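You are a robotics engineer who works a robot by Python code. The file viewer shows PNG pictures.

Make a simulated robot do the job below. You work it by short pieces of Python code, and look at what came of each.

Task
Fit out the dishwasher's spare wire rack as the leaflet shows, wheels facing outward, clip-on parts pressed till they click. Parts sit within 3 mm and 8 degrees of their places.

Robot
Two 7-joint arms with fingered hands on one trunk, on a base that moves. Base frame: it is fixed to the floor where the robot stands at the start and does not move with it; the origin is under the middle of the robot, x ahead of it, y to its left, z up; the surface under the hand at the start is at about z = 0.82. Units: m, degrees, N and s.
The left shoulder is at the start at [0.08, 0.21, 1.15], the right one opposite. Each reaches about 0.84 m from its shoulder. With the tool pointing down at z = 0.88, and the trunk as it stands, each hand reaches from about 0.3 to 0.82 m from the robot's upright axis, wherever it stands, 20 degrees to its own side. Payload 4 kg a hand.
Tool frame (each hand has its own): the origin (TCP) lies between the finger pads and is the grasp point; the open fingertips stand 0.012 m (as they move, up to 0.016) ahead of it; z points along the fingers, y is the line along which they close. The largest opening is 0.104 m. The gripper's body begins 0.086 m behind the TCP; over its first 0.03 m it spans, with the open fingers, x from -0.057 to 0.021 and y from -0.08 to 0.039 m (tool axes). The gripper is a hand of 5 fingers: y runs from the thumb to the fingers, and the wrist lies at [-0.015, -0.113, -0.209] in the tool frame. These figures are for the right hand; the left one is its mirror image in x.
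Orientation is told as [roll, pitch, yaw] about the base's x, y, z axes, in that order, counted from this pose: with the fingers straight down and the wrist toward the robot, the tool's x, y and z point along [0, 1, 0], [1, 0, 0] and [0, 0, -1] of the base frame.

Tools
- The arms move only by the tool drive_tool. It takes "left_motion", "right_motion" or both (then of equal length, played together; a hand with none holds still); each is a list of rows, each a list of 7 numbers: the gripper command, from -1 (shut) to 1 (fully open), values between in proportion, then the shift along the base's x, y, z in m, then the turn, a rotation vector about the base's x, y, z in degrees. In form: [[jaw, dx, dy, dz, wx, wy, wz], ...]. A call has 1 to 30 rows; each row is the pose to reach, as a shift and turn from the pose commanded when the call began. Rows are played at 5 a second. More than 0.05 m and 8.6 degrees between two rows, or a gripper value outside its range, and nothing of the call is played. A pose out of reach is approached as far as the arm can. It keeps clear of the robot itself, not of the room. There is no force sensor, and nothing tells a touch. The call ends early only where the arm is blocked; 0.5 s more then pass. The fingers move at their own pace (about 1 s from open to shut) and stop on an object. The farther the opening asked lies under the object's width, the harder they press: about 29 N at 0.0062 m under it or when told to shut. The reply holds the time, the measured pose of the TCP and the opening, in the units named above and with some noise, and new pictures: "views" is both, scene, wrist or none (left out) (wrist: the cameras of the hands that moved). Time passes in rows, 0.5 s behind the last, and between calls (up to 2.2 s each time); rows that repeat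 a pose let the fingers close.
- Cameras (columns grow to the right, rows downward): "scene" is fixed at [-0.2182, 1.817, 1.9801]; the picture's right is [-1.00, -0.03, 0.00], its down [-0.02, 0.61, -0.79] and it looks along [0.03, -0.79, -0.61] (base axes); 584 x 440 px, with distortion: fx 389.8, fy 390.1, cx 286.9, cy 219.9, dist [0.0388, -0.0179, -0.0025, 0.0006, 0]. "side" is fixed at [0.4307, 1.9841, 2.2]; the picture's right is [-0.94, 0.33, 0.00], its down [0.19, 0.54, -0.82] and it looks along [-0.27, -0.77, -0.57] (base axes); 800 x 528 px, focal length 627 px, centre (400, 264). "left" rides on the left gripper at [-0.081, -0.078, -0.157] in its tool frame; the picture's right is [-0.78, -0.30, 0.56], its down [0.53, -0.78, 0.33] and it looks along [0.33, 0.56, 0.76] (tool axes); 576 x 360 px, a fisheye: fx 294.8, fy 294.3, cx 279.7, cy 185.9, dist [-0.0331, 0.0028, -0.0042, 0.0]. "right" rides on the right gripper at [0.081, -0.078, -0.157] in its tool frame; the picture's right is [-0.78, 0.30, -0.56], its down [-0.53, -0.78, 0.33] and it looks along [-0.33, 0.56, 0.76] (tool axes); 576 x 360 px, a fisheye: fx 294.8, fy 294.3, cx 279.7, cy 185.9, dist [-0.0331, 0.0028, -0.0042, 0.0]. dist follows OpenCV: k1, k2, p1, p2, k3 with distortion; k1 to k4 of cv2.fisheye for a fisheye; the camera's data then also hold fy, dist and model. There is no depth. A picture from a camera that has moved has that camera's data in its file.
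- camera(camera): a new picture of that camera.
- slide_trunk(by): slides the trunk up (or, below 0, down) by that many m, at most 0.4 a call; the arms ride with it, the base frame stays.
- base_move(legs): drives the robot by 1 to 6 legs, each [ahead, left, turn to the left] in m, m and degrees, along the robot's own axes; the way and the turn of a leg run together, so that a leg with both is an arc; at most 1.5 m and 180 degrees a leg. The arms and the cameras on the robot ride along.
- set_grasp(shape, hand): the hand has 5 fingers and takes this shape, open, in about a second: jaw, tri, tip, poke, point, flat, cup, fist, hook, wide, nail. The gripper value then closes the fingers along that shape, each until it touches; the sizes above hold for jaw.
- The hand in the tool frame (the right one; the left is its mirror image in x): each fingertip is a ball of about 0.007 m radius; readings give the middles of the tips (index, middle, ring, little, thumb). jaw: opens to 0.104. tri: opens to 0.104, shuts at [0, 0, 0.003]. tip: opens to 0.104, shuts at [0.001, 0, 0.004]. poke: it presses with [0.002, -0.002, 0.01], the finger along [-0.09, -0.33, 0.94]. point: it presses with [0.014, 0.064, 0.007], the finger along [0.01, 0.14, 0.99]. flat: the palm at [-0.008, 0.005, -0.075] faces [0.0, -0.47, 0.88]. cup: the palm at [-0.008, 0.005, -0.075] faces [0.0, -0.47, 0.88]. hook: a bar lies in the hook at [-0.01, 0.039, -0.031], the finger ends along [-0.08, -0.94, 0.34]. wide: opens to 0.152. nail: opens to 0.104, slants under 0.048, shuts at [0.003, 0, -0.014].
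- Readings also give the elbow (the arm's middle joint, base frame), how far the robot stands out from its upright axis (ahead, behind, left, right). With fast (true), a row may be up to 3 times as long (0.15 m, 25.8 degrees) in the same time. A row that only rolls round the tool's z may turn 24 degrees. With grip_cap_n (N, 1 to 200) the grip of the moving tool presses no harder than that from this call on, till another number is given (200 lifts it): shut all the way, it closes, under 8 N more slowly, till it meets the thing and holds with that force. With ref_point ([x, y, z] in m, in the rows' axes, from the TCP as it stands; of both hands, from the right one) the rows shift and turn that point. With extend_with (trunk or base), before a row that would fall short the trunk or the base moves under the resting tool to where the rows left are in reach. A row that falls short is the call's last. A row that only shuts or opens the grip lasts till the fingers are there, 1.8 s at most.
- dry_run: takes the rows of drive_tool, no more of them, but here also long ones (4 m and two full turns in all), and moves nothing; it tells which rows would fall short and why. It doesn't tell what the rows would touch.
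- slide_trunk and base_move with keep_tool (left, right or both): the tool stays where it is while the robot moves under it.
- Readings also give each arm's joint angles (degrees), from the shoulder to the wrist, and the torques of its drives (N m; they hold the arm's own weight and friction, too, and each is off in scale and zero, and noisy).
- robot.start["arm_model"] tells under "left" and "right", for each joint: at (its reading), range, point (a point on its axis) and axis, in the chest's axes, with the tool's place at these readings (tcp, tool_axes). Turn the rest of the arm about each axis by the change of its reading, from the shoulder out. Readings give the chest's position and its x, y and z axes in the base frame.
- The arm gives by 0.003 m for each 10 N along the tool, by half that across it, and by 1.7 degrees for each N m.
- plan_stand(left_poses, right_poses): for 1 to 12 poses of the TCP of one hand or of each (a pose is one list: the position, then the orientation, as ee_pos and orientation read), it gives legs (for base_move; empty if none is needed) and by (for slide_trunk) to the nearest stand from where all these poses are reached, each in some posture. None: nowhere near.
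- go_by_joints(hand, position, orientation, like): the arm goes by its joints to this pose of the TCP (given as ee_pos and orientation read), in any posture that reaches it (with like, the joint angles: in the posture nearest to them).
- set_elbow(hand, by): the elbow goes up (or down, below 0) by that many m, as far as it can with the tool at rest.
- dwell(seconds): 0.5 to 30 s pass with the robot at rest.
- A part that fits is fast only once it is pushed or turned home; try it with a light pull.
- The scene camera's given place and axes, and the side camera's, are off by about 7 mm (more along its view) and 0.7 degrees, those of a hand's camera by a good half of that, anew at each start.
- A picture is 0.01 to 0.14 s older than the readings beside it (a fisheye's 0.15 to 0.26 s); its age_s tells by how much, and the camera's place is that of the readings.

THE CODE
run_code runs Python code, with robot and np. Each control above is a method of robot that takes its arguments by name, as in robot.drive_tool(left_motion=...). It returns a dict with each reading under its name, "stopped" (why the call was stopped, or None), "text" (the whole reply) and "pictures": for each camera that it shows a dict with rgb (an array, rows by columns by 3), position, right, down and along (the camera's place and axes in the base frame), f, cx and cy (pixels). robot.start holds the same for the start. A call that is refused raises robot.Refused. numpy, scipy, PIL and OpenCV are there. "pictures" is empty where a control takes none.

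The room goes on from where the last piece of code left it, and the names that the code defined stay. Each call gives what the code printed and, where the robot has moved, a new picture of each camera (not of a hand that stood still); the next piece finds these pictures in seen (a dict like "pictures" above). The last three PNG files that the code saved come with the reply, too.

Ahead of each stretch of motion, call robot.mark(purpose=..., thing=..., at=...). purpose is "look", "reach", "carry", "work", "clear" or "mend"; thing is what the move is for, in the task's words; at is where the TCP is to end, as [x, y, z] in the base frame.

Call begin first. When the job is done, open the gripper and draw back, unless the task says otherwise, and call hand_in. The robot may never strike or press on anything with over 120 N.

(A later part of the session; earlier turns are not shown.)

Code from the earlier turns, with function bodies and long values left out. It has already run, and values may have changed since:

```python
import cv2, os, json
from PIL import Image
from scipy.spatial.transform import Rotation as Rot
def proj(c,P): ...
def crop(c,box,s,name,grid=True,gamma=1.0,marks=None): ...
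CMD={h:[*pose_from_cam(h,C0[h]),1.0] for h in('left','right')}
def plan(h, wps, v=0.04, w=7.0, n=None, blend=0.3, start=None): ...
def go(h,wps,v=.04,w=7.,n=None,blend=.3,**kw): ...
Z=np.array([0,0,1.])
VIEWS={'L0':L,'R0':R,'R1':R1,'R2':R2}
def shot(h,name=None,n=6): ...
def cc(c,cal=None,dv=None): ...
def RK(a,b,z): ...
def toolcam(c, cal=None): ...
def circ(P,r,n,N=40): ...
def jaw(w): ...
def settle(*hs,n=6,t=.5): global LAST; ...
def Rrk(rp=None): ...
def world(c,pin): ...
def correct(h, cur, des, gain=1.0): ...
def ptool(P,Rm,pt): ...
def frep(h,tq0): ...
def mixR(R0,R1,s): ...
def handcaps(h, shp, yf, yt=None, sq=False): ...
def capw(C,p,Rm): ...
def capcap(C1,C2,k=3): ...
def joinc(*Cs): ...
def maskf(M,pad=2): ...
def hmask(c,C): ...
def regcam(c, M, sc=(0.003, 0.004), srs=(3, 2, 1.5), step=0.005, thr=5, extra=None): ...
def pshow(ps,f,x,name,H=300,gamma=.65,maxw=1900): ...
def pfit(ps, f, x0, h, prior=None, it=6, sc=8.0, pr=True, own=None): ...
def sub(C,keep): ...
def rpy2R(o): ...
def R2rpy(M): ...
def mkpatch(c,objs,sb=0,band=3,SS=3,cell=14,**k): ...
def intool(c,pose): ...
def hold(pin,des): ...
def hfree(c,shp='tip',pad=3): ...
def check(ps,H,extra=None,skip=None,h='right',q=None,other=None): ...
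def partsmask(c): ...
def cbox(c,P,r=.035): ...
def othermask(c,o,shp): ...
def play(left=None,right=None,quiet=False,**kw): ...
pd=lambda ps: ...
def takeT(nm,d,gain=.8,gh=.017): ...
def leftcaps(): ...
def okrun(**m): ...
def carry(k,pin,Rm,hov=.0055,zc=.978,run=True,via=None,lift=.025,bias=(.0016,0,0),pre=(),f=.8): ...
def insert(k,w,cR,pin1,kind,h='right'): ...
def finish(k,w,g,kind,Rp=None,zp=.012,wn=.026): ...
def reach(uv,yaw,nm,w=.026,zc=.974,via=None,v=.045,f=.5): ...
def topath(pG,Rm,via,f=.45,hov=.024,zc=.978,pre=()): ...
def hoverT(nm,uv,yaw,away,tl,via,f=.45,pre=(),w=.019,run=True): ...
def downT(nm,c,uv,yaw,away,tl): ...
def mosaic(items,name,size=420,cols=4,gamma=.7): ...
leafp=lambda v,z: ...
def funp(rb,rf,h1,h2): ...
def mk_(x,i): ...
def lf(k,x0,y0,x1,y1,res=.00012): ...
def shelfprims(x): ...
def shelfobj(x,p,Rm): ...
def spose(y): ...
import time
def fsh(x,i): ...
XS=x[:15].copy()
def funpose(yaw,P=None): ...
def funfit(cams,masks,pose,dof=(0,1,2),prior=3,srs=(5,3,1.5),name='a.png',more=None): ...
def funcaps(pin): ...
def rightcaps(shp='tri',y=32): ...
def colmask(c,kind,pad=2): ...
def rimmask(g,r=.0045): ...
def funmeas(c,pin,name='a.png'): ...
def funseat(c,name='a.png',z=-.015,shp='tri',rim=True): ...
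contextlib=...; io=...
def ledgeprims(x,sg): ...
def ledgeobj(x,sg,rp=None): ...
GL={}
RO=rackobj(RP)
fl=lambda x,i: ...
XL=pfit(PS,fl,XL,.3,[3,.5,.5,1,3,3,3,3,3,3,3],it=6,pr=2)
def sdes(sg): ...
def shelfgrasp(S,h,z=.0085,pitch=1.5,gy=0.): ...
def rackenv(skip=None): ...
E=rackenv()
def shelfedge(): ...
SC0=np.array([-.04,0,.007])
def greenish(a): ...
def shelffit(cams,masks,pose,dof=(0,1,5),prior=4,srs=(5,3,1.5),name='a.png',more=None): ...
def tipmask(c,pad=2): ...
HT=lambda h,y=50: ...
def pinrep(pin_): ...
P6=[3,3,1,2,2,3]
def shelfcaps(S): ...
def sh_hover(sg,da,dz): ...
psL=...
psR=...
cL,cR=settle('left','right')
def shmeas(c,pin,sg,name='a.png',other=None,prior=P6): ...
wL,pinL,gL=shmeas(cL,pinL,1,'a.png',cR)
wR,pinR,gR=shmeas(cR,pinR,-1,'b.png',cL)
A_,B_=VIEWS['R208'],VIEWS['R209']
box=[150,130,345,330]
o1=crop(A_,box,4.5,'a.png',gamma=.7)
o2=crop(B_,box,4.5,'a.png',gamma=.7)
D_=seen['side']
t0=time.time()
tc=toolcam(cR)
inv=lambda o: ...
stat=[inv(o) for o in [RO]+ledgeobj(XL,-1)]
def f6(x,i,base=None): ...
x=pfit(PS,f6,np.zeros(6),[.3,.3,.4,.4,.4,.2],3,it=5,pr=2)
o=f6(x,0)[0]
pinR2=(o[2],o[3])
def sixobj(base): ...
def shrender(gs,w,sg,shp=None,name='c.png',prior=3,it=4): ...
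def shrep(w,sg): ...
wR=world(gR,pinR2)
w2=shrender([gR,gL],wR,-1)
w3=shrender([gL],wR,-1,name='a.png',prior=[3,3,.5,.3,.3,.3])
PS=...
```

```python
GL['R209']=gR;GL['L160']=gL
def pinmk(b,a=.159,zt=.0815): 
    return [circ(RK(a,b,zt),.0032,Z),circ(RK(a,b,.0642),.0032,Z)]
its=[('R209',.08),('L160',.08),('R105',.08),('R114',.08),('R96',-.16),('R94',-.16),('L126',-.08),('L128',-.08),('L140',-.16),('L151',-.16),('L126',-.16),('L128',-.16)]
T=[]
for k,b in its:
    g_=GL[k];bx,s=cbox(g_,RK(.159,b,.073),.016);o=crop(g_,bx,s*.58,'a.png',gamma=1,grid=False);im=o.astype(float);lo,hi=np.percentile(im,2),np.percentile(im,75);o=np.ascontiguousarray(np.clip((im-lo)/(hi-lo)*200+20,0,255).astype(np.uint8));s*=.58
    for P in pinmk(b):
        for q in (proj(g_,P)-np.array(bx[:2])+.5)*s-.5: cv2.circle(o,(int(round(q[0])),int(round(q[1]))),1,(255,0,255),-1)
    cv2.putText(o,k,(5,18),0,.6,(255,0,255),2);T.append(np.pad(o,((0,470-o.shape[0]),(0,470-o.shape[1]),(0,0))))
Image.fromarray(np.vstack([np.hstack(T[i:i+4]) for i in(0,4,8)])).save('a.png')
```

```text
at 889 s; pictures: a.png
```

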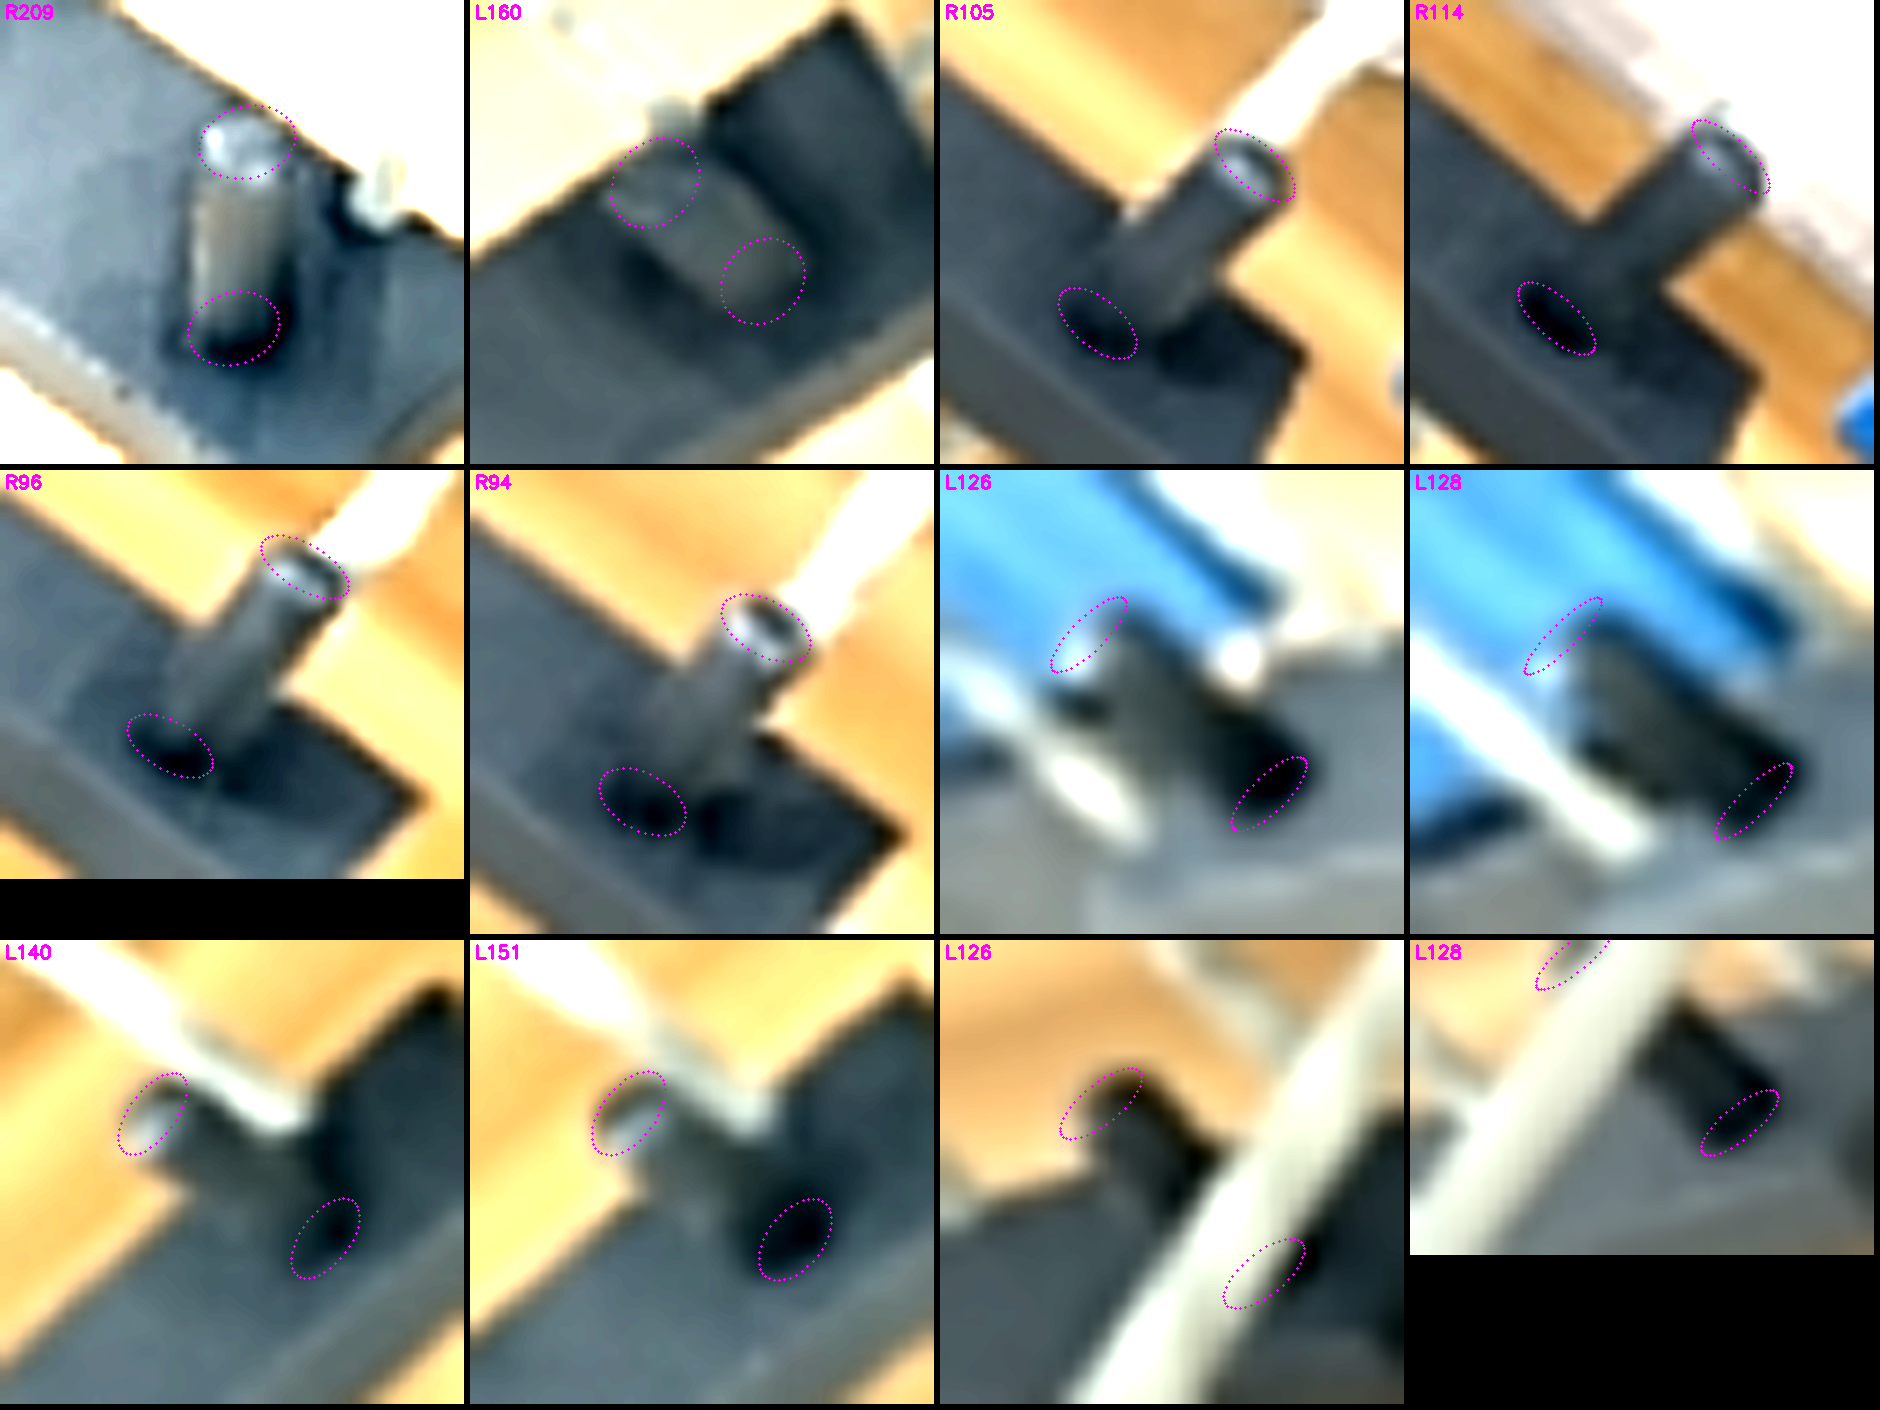

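```python
def sdes(sg): return RK(.1592,sg*.1201,.0642),Rrk()
XL[0]=159.2
robot.mark(purpose='carry',thing='green shelf',at=hold(pinR2,sdes(-1))[0].tolist())
p1,R1=correct('right',w2,sh_hover(-1,0,.0198));go('right',[(p1,R1,None)],n=3,quiet=True);cR=settle('right');wPrev=w2;gPrev=gR
def shmeas2(c,pin,sg,others=(),name='c.png'):
    M=hfree(c,'tip')[1]|partsmask(cc(c))|colmask(c,'yellow')|colmask(c,'green')
    for o in others: M=M|othermask(cc(c),o,'tip')
    with contextlib.redirect_stdout(io.StringIO()) as f_: g=regcam(c,M)
    print(f_.getvalue().split('\n')[-2]);w=shrender([g]+list(others),world(g,pin),sg,name=name);shrep(w,sg);pin1=intool(g,w);pinrep(pin1);return w,pin1,g
def restill(h,g):
    # new picture of a hand that stood still, with its registered camera
    c=shot(h);o=dict(g);o['rgb']=c['rgb'];o['name']=c['name'];c['tips']=VIEWS[g['name']]['tips'];c['pose']=VIEWS[g['name']]['pose'];c['read']=VIEWS[g['name']]['read'];return o
gL2=restill('left',gL);wR,pinR,gR=shmeas2(cR,intool(gPrev,wPrev),-1,[gL2])
```

```text
shot R210
  right act-cmd [ 0.8 -1.   1.4] [-0.32  0.1  -0.27] read-cmd [-1.1 -1.6  0.6] w 0.0673 tips [[-0.2, 38.6, 4.1], [-8.8, -1.8, -58.9], [0.2, -43.0, 3.2]]
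shot L161
reg R210 392 shift(a,b,z) [-0.4  1.2 -1.4] [0.28 0.19 0.05]
pfit it 2 rms 10.1 x [-0.09, 0.04, -0.03, 0.41, -0.14, 0.15]
  left sleeve [-0.33  0.83 19.61] right sleeve [-0.32  0.83 19.31] rot [ 0.22 -0.03  0.01]
front/back mid in tool [  0.2 -37.6  12.3] [ 0.5 33.2 13.1] roll 0.3 yaw 0.3
at 891 s; pictures: scene, right, side, c.png
```

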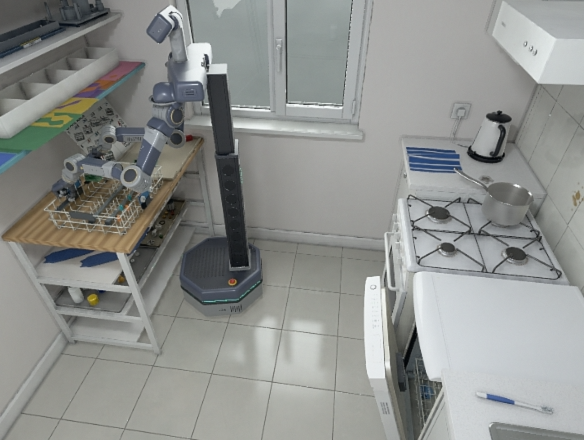

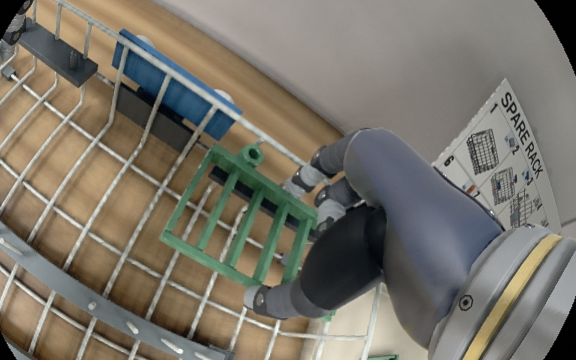

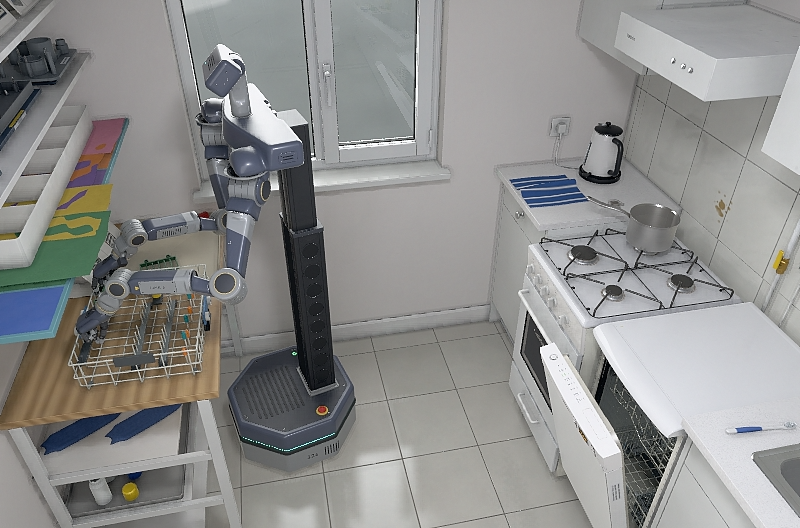

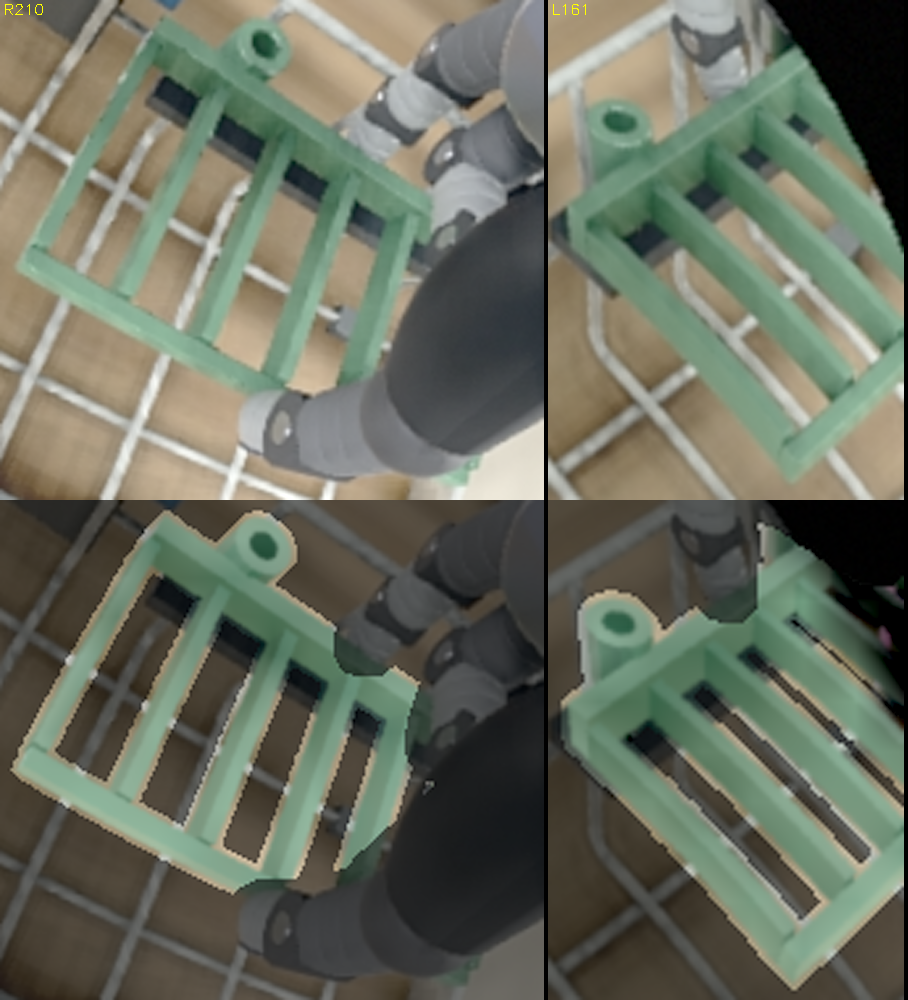

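```python
tq0=cR['tq'];p1=CMD['right'][0]+Rrk()@[.0002,-.0006,0];go('right',[(p1-Z*.0008,None,None),(p1-Z*.007,None,None)],n=4,quiet=True);F=frep('right',tq0);cR=settle('right');gL2=restill('left',gL);wR,pinR,gR=shmeas2(cR,pinR,-1,[gL2])
```

```text
F(a,b,z) [-0.2  0.3 -0.1] err [-0.1 -0.3 -0. ] w 0.0673
shot R211
  right act-cmd [ 0.7 -0.8  0.8] [-0.2   0.24 -0.29] read-cmd [-0.1 -0.3  0.2] w 0.0673 tips [[-0.2, 38.6, 4.1], [-8.8, -1.8, -58.9], [0.2, -43.0, 3.2]]
shot L162
reg R211 374 shift(a,b,z) [-0.3  0.7 -0.9] [0.16 0.04 0.06]
pfit it 1 rms 9.5 x [0.04, 0.02, -0.0, -0.25, -0.18, 0.03]
  left sleeve [-0.14 -0.04 12.5 ] right sleeve [-0.08 -0.04 12.56] rot [-0.04 -0.22  0.04]
front/back mid in tool [  0.1 -37.6  12.5] [ 0.6 33.2 13. ] roll 0.6 yaw 0.4
at 892 s; pictures: scene, right, side, c.png
```

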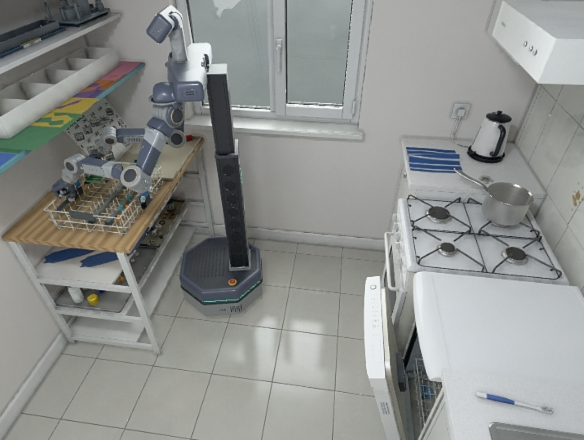

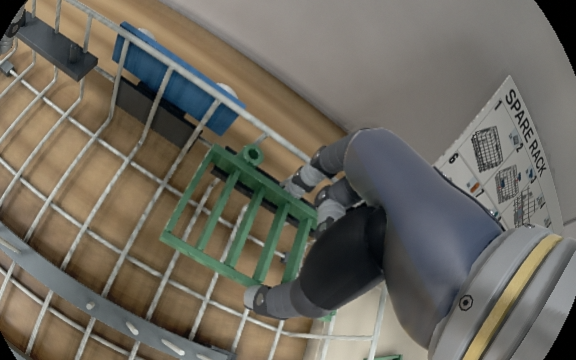

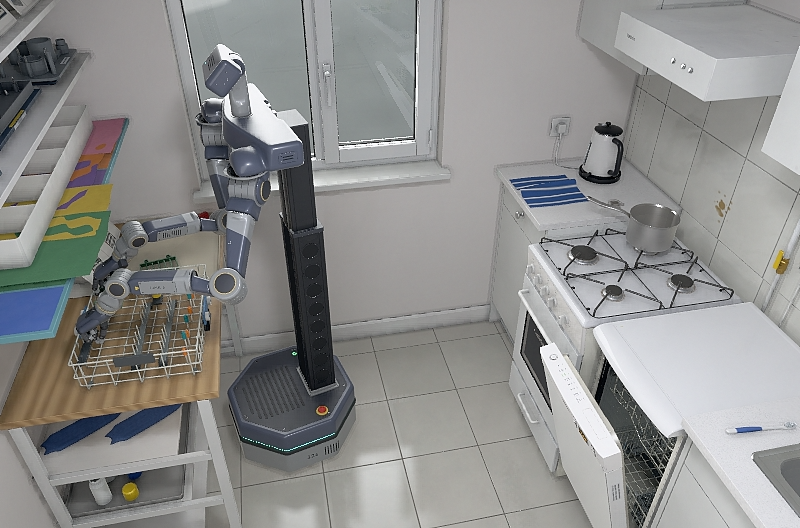

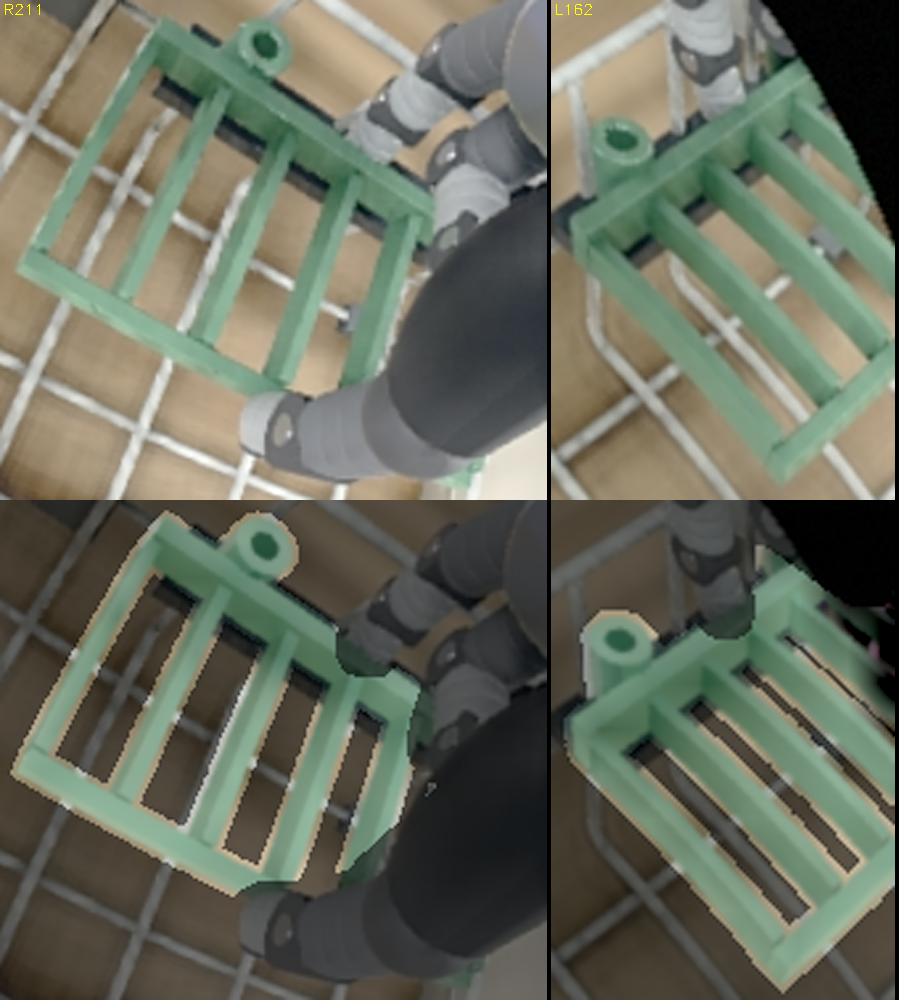

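```python
go('right',[(CMD['right'][0]-Z*.0132,None,None)],n=5,quiet=True);F=frep('right',tq0);cR=settle('right');gL2=restill('left',gL);wR,pinR,gR=shmeas2(cR,pinR,-1,[gL2])
```

```text
F(a,b,z) [-0.9  1.2  3.8] err [-0.1 -1.4  3.1] w 0.0669
shot R212
  right act-cmd [ 0.4 -2.1  2.7] [-0.28 -0.06 -0.16] read-cmd [-0.3 -1.5  3.1] w 0.0673 tips [[-0.2, 38.6, 4.1], [-8.8, -1.8, -58.9], [0.2, -43.0, 3.2]]
shot L163
reg R212 352 shift(a,b,z) [-0.1  1.5 -1.1] [0.28 0.09 0.  ]
pfit it 2 rms 9.2 x [0.36, -0.02, 0.05, -0.27, -0.51, 0.11]
  left sleeve [ 0.37 -0.51  1.44] right sleeve [ 0.68 -0.51  1.78] rot [-0.24 -0.98  0.22]
front/back mid in tool [ -0.  -37.1  12.7] [ 0.6 33.7 12.6] roll 0.8 yaw 0.5
at 894 s; pictures: scene, right, side, c.png
```

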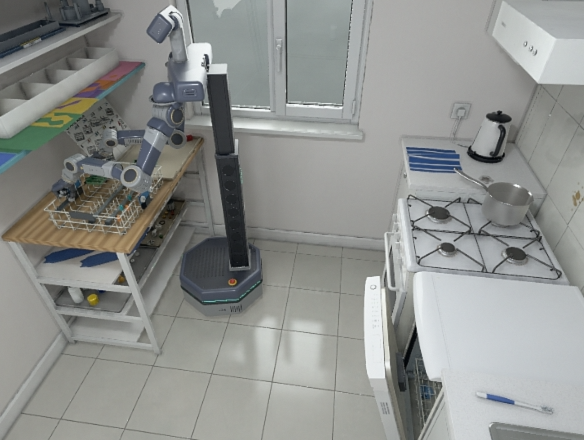

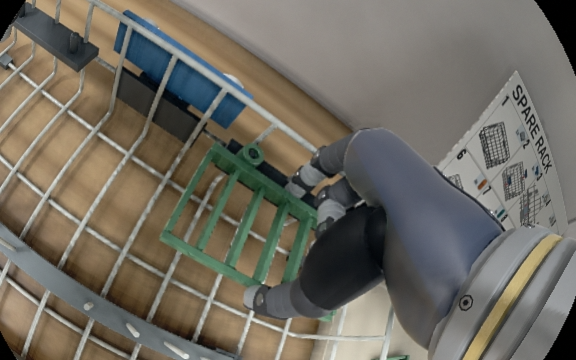

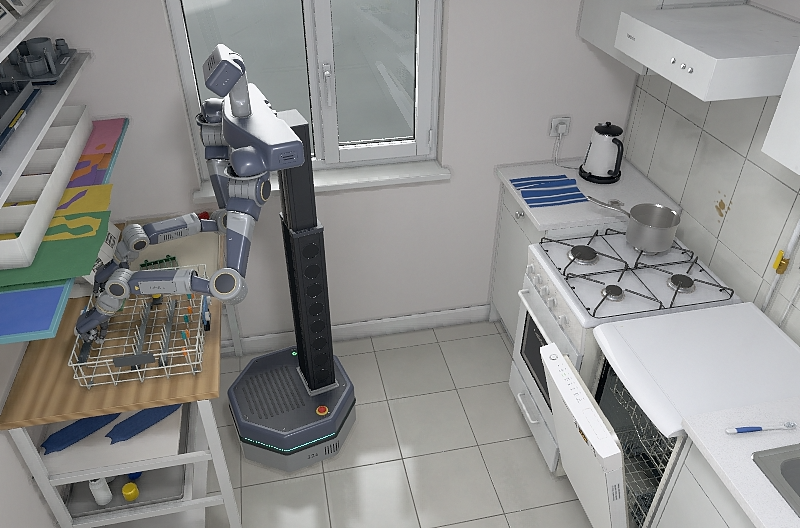

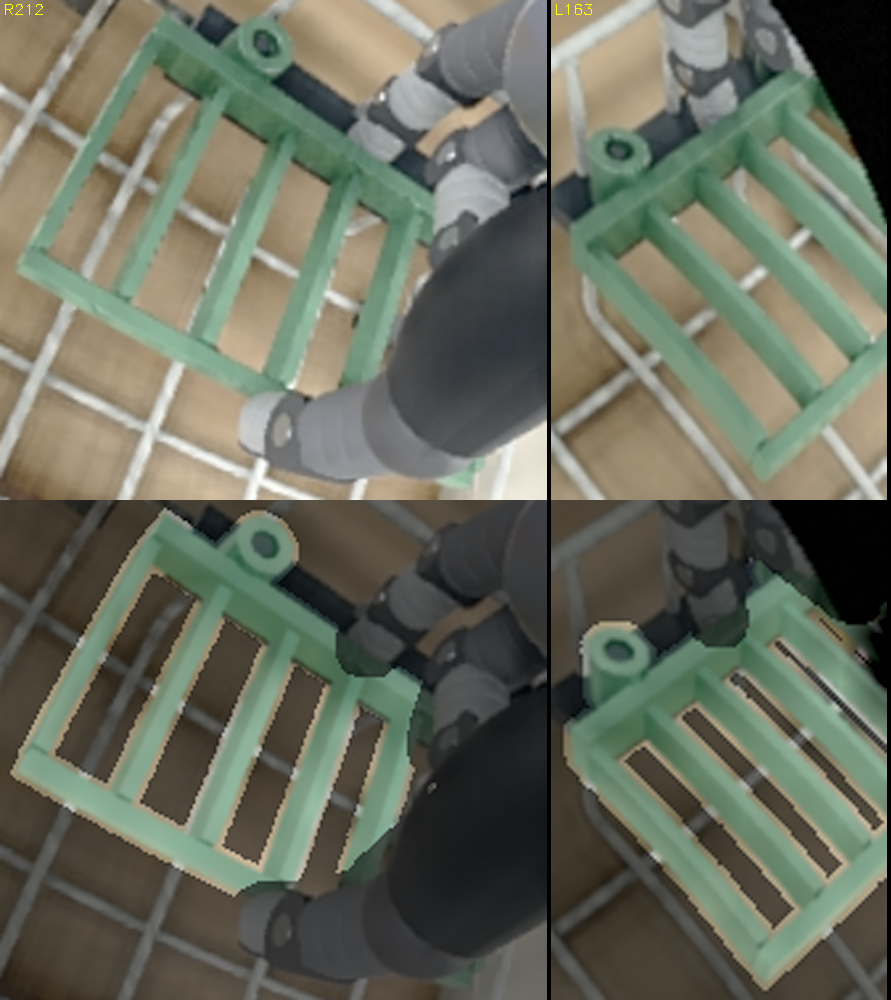

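```python
robot.mark(purpose='work',thing='green shelf',at=(CMD['right'][0]-Z*.002).tolist())
p0,R0=CMD['right'][:2];p1=p0+Rrk()@[-.0003,.0005,0]
play(right=[[p1,R0,-1]]*2+plan('right',[(p1-Z*.0055,None,None)],n=4,start=[p1,R0,-1]),quiet=True,grip_cap_n=20);F=frep('right',tq0);cR=settle('right');gL2=restill('left',gL);wR,pinR,gR=shmeas2(cR,pinR,-1,[gL2])
```

```text
F(a,b,z) [ 3.2 -1.7 14.6] err [ 1.5 -1.   8.3] w 0.0526
shot R213
  right act-cmd [4.2 0.2 8.4] [ 0.07  0.59 -0.43] read-cmd [ 1.4 -1.1  8.2] w 0.0525 tips [[-0.8, 34.7, 3.7], [-8.8, -1.8, -58.9], [0.0, -32.0, 3.2]]
shot L164
reg R213 359 shift(a,b,z) [-1.4  0.  -0.7] [0.21 0.04 0.06]
pfit it 3 rms 13.1 x [0.01, -1.02, -3.66, -0.26, 0.45, -1.25]
  left sleeve [ 3.07 -0.77 -2.48] right sleeve [ 1.33 -0.75 -2.05] rot [-0.31  0.11 -1.25]
front/back mid in tool [ -0.3 -37.2  16.1] [-1.3 33.6 16.5] roll 1.1 yaw -0.8
at 896 s; pictures: scene, right, side, c.png
```

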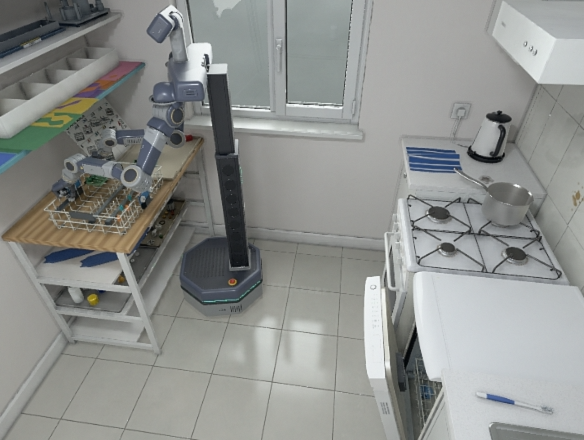

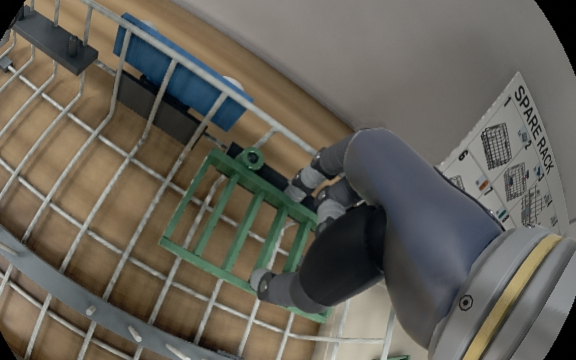

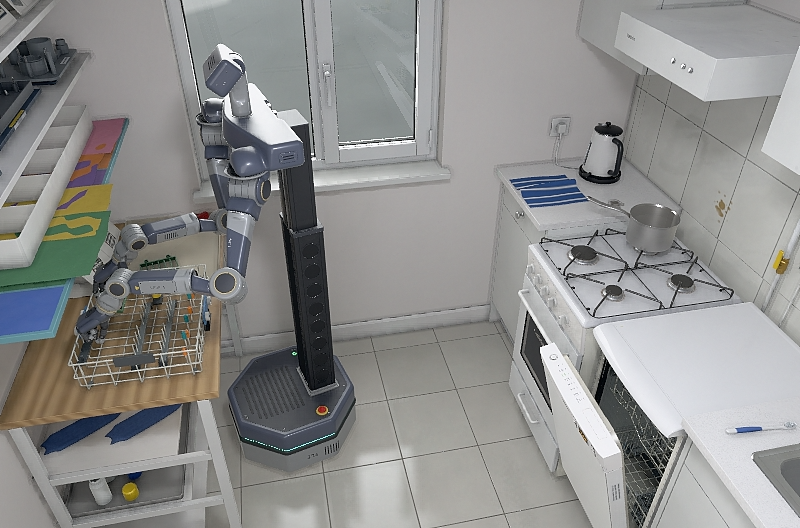

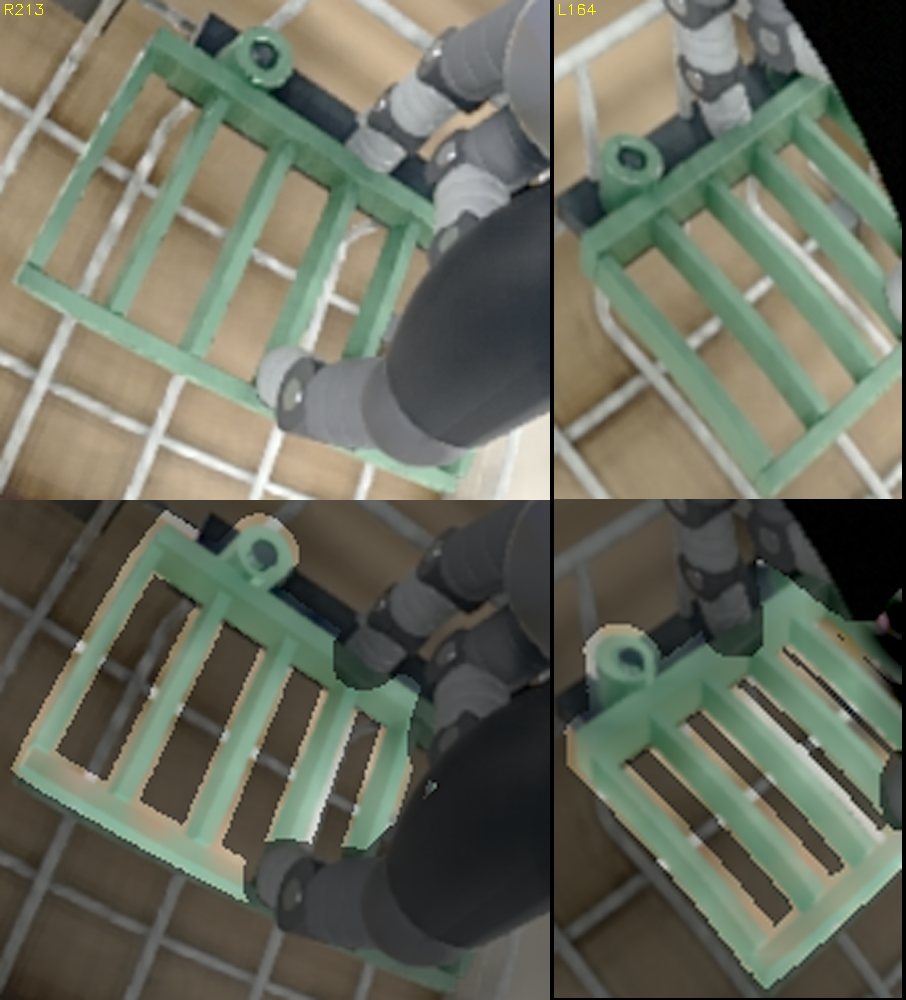

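```python
def tiltS(sg,deg,dz=0.): D=sdes(sg);Rm=D[1]@Rot.from_euler('y',-deg,degrees=True).as_matrix();c0=D[0]+Z*(.008+dz);return c0-Rm@[0,0,.008],Rm
w=shrender([gR,gL2],tiltS(-1,7,.001),-1,it=8);shrep(w,-1);print((gR['pose'][0]-sdes(-1)[0])@Rrk()*1e3)
```

```text
pfit it 2 rms 10.1 x [0.5, -0.13, 0.67, -0.56, 0.22, 0.26]
  left sleeve [ 1.25 -0.02  1.22] right sleeve [ 1.52 -0.02  2.04] rot [-0.58 -6.78  0.23]
[-38.48080361   0.7009281   14.15629852]
at 896 s; pictures: c.png
```

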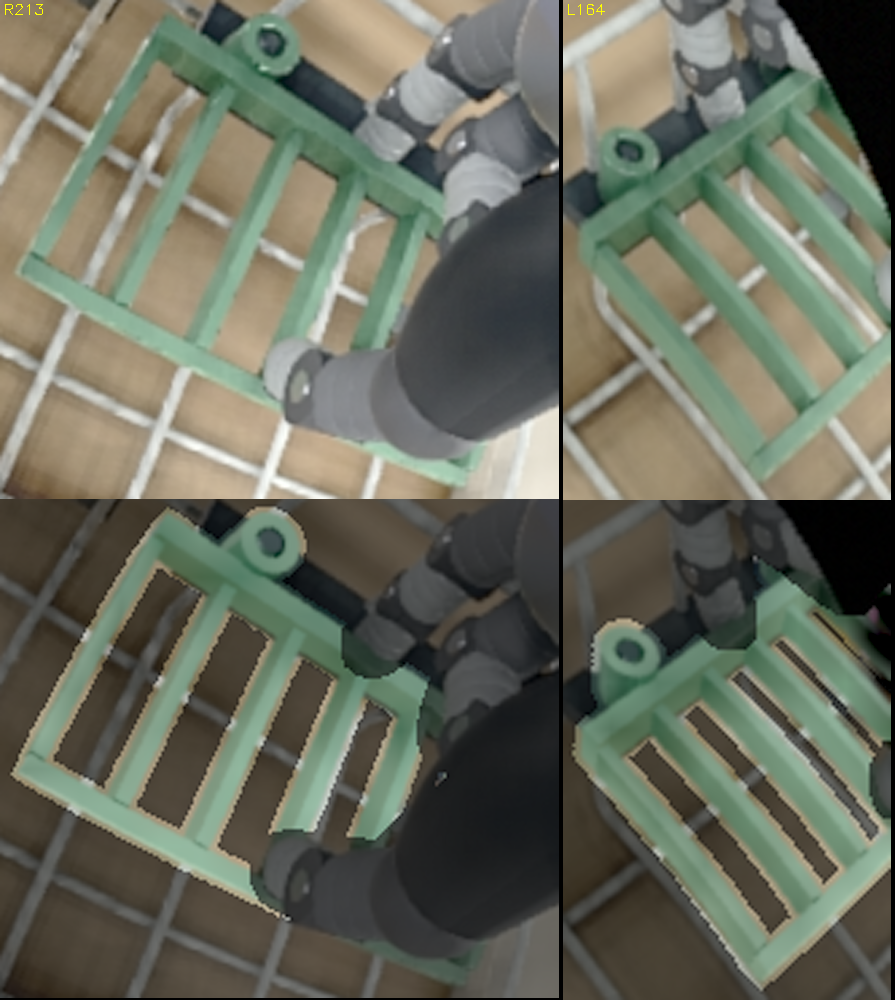

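```python
def regrasp(S,zi=.011,zt=.0033,back=0.):
    # index ball at the back bar's face, thumb ball at the front bar's face
    a=np.array([-.007+.005,0,zi]);b=np.array([-.0778-.0055,0,zt]);pitch=np.degrees(np.arctan2(zi-zt+.0009,a[0]-b[0]));Rm=S[1]@rpy2R([0,-pitch,0])
    return ptool(S[0]+S[1]@((a+b)/2-[back,0,0]),Rm,np.array([0,-.002,.0037])),Rm
off=CMD['right'][0]-gPrev['pose'][0];off=Rrk()@[-.0005,.0004,0]
S0=tiltS(-1,5.5,.0015);pG,RG=regrasp(S0,back=.003);p0,R0=CMD['right'][:2]
a=[p0+Z*.008,R0,jaw(.06)];ps=[[p0+Z*.004,R0,-1],a,a]+plan('right',[(p0+Z*.026,mixR(R0,RG,.2),None),(pG+Z*.026+off,RG,None)],n=5,start=a);ps.append([ps[-1][0],RG,jaw(.08)])
ES=joinc(E,shelfcaps(S0))
for i,x in enumerate(ps): print(i,capcap(capw(handcaps('right','tip',47.5 if i==len(ps)-1 else 37),x[0],x[1]),E,1)[0],capcap(capw(handcaps('right','tip',37),x[0],x[1]),shelfcaps(S0),1)[0])
print('at grasp',capcap(capw(handcaps('right','tip',47.5),pG,RG),ES,3));check(ps,handcaps('right','tip',40))
robot.mark(purpose='mend',thing='green shelf',at=pG.tolist());play(right=ps,quiet=True);cR=settle('right');gL2=restill('left',gL)
def shworld(c,S,sg,others=(),name='c.png',it=6):
    M=hfree(c,'tip')[1]|partsmask(cc(c))|colmask(c,'yellow')|colmask(c,'green')
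    for o in others: M=M|othermask(cc(c),o,'tip')
    with contextlib.redirect_stdout(io.StringIO()) as f_: g=regcam(c,M)
    print(f_.getvalue().split('\n')[-2]);w=shrender([g]+list(others),S,sg,name=name,it=it);shrep(w,sg);return w,g
wR,gR=shworld(cR,S0,-1,[gL2])
```

```text
0 ('ix0', 'ledge', -0.1) ('ix0', 'sback', -5.3)
1 ('ix0', 'ledge', 3.9) ('ix0', 'sback', -5.1)
2 ('ix0', 'ledge', 3.9) ('ix0', 'sback', -5.1)
3 ('ix1', 'xv', 6.1) ('ix0', 'sback', -1.3)
4 ('ix0', 'xv', 9.1) ('ix0', 'sback', 11.2)
5 ('ix0', 'xv', 10.8) ('ix0', 'sback', 13.9)
6 ('ix0', 'xv', 12.7) ('th0', 'slat', 14.0)
7 ('ix0', 'xv', 13.4) ('th0', 'slat', 13.7)
8 ('ix0', 'top', 4.0) ('th0', 'slat', 13.7)
at grasp [('ix0', 'xv', 1.5), ('ix0', 'sback', 2.7), ('ix1', 'xv', 4.1)]
9 rows; rack ('ix0', 'ledge', 0.3) other ('cam', 'cam', 32.5) env (86, 'shelf') margin 42 err 0 q [-62.  24.  35.  80. -47. -64.  46.]
shot R214
  right act-cmd [ 1.3  0.  -0.4] [-0.29  0.14 -0.09] read-cmd [-0.7  0.   0.5] w 0.0813 tips [[-0.3, 46.8, 4.4], [-8.1, -4.3, -47.6], [-0.5, -47.7, 2.5]]
shot L165
reg R214 371 shift(a,b,z) [-0.6  1.2 -0. ] [0.18 0.03 0.16]
pfit it 5 rms 10.9 x [0.25, 0.05, 3.15, -0.19, -1.95, 0.11]
  left sleeve [0.74 0.1  5.93] right sleeve [0.86 0.1  6.21] rot [-0.19 -7.45  0.1 ]
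at 899 s; pictures: scene, right, side, c.png
```

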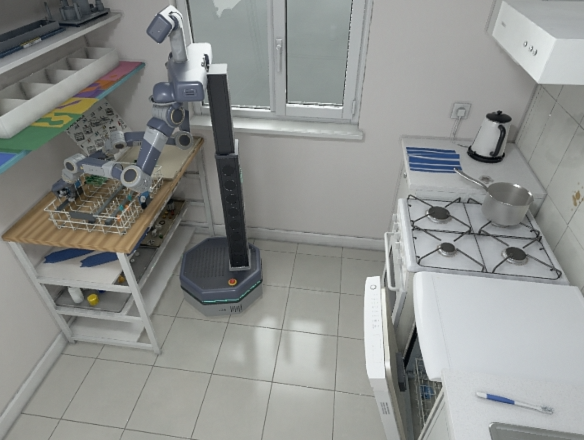

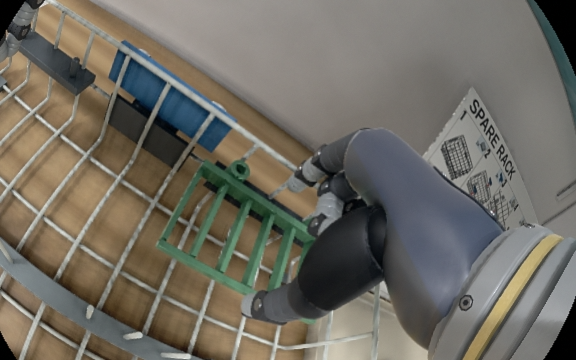

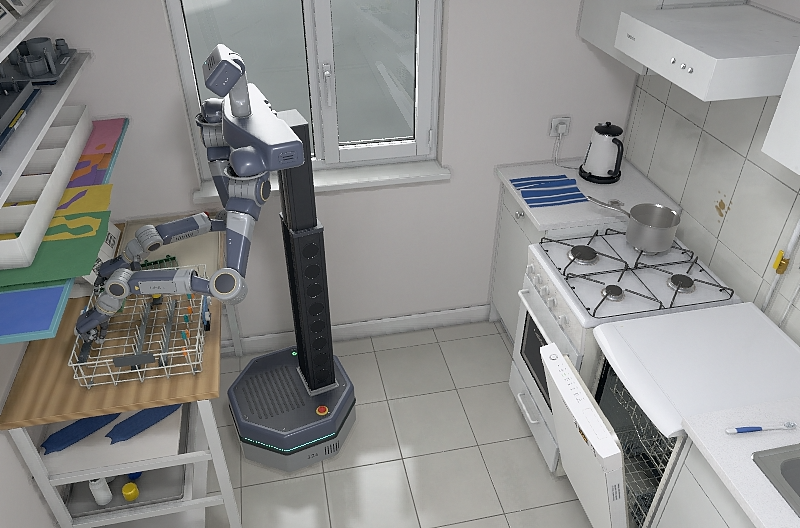

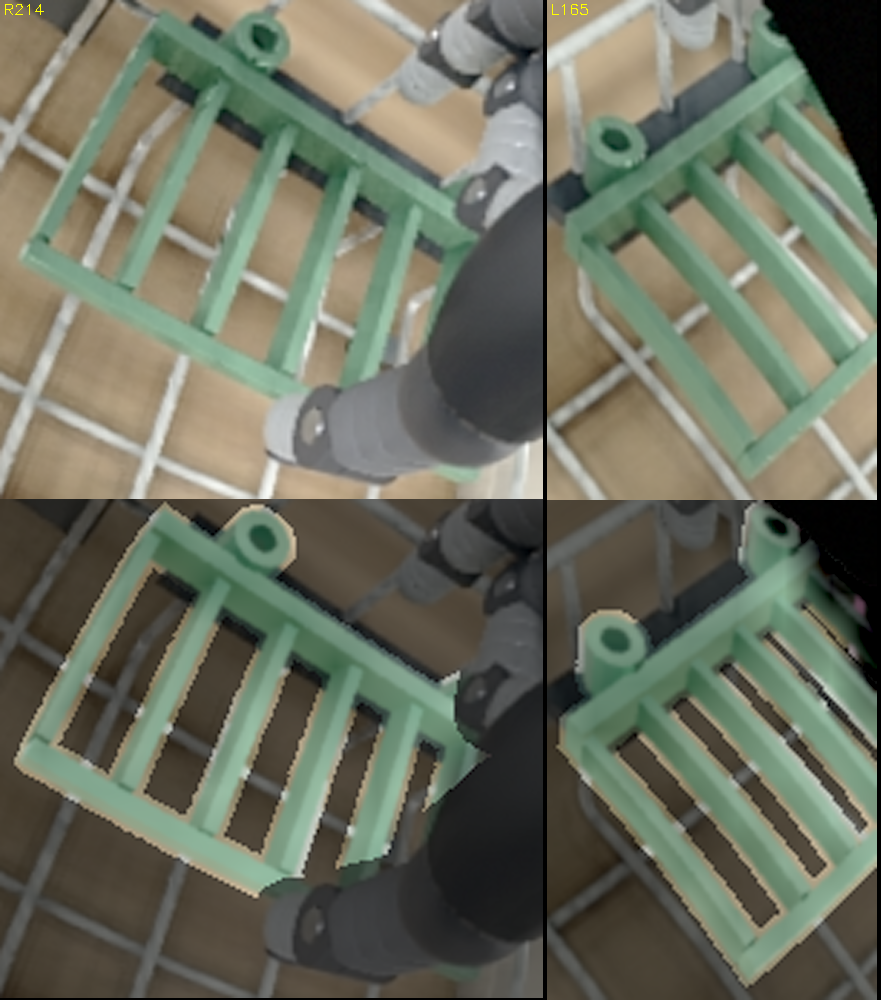

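```python
wR=shrender([gR,gL2],wR,-1,it=6);shrep(wR,-1)
off=(CMD['right'][0]-gR['pose'][0]);print(off@Rrk()*1e3)
pG,RG=regrasp(wR,back=.0015);print(capcap(capw(handcaps('right','tip',47),pG,RG),joinc(E,shelfcaps(wR)),4),np.round(R2rpy(Rrk().T@RG),1))
ps=plan('right',[(pG+off+Z*.012-Rrk()@[.001,0,0],RG,None),(pG+off,None,None)],n=5)
print([capcap(capw(handcaps('right','tip',47),x[0]-off,x[1]),joinc(E,shelfcaps(wR)),1)[0] for x in ps])
```

```text
pfit it 2 rms 10.8 x [-0.13, 0.17, 0.28, 0.05, 0.25, -0.08]
  left sleeve [0.62 0.21 6.06] right sleeve [0.63 0.21 6.26] rot [-0.14 -7.2   0.02]
[-0.68327916 -1.37704437  0.38498095]
[('ix0', 'xv', 1.0), ('ix0', 'sback', 3.7), ('th0', 'sfront', 3.9), ('ix1', 'xv', 4.0)] [ -0.1 -13.2   0. ]
[('ix0', 'top', 3.8), ('ix0', 'xv', 2.1), ('ix0', 'xv', 1.7), ('ix0', 'xv', 1.2), ('ix0', 'xv', 1.0)]
at 899 s; pictures: c.png
```

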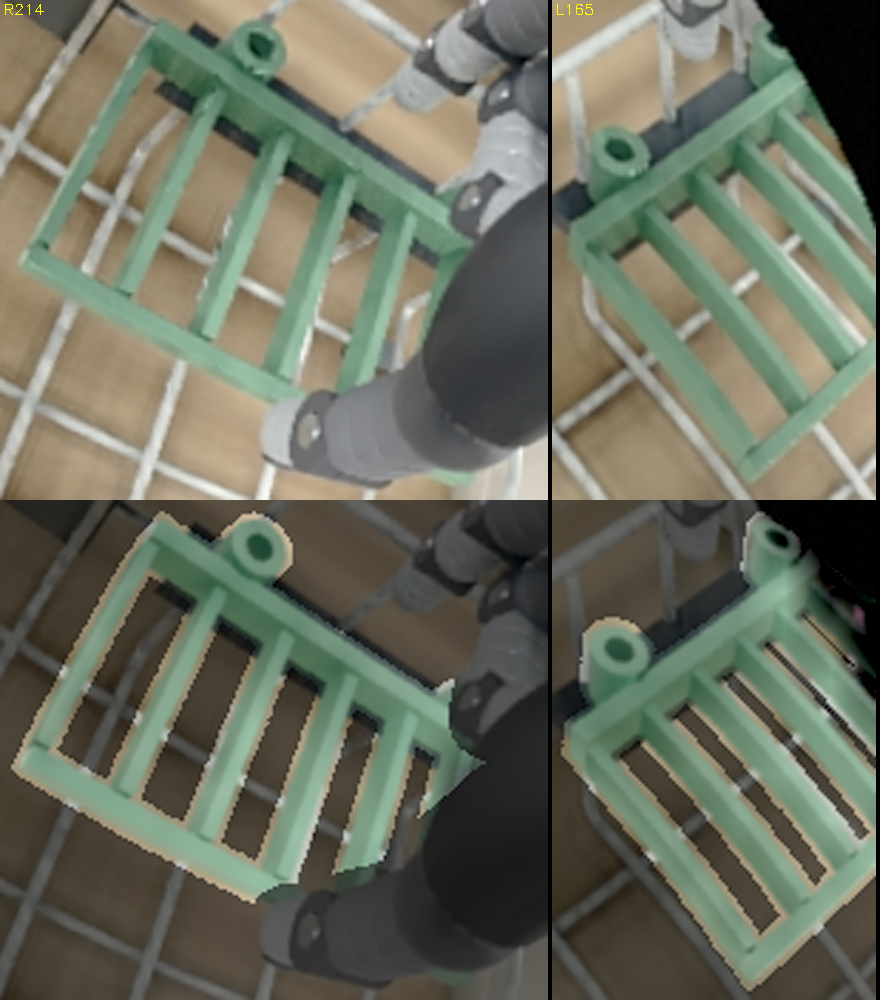

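```python
pG,RG=regrasp(wR,zi=.0102,zt=.0022,back=.0025);tq0=cR['tq']
ps=plan('right',[(pG+off+Z*.012-Rrk()@[.0005,0,0],RG,None),(pG+off,None,None)],n=5);play(right=ps,quiet=True);frep('right',tq0);cR=settle('right');gL2=restill('left',gL);wR,gR=shworld(cR,wR,-1,[gL2],it=4)
def tipsin(g,w): t=VIEWS[g['name']]['tips'][[0,4]];P=g['pose'][0]+t@g['pose'][1].T;print('  index, thumb in shelf',((P-w[0])@w[1]*1e3).round(1).tolist())
tipsin(gR,wR)
```

```text
F(a,b,z) [ 0.6  0.4 -0.1] err [-0. -1.  1.] w 0.0813
shot R215
  right act-cmd [ 0.  -0.4  0.2] [-0.03  0.2  -0.06] read-cmd [-0.2 -0.9  1.5] w 0.0813 tips [[-0.3, 46.8, 4.4], [-8.1, -4.3, -47.6], [-0.5, -47.7, 2.5]]
shot L166
reg R215 338 shift(a,b,z) [-0.2  1.6 -1.1] [0.3  0.08 0.14]
pfit it 1 rms 8.7 x [0.08, -0.01, -0.05, 0.1, 0.01, 0.02]
  left sleeve [0.68 0.23 6.08] right sleeve [0.73 0.23 6.14] rot [-0.04 -7.19  0.04]
  index, thumb in shelf [[2.5, -0.5, 10.2], [-91.7, -0.7, 2.3]]
at 901 s; pictures: scene, right, side, c.png
```

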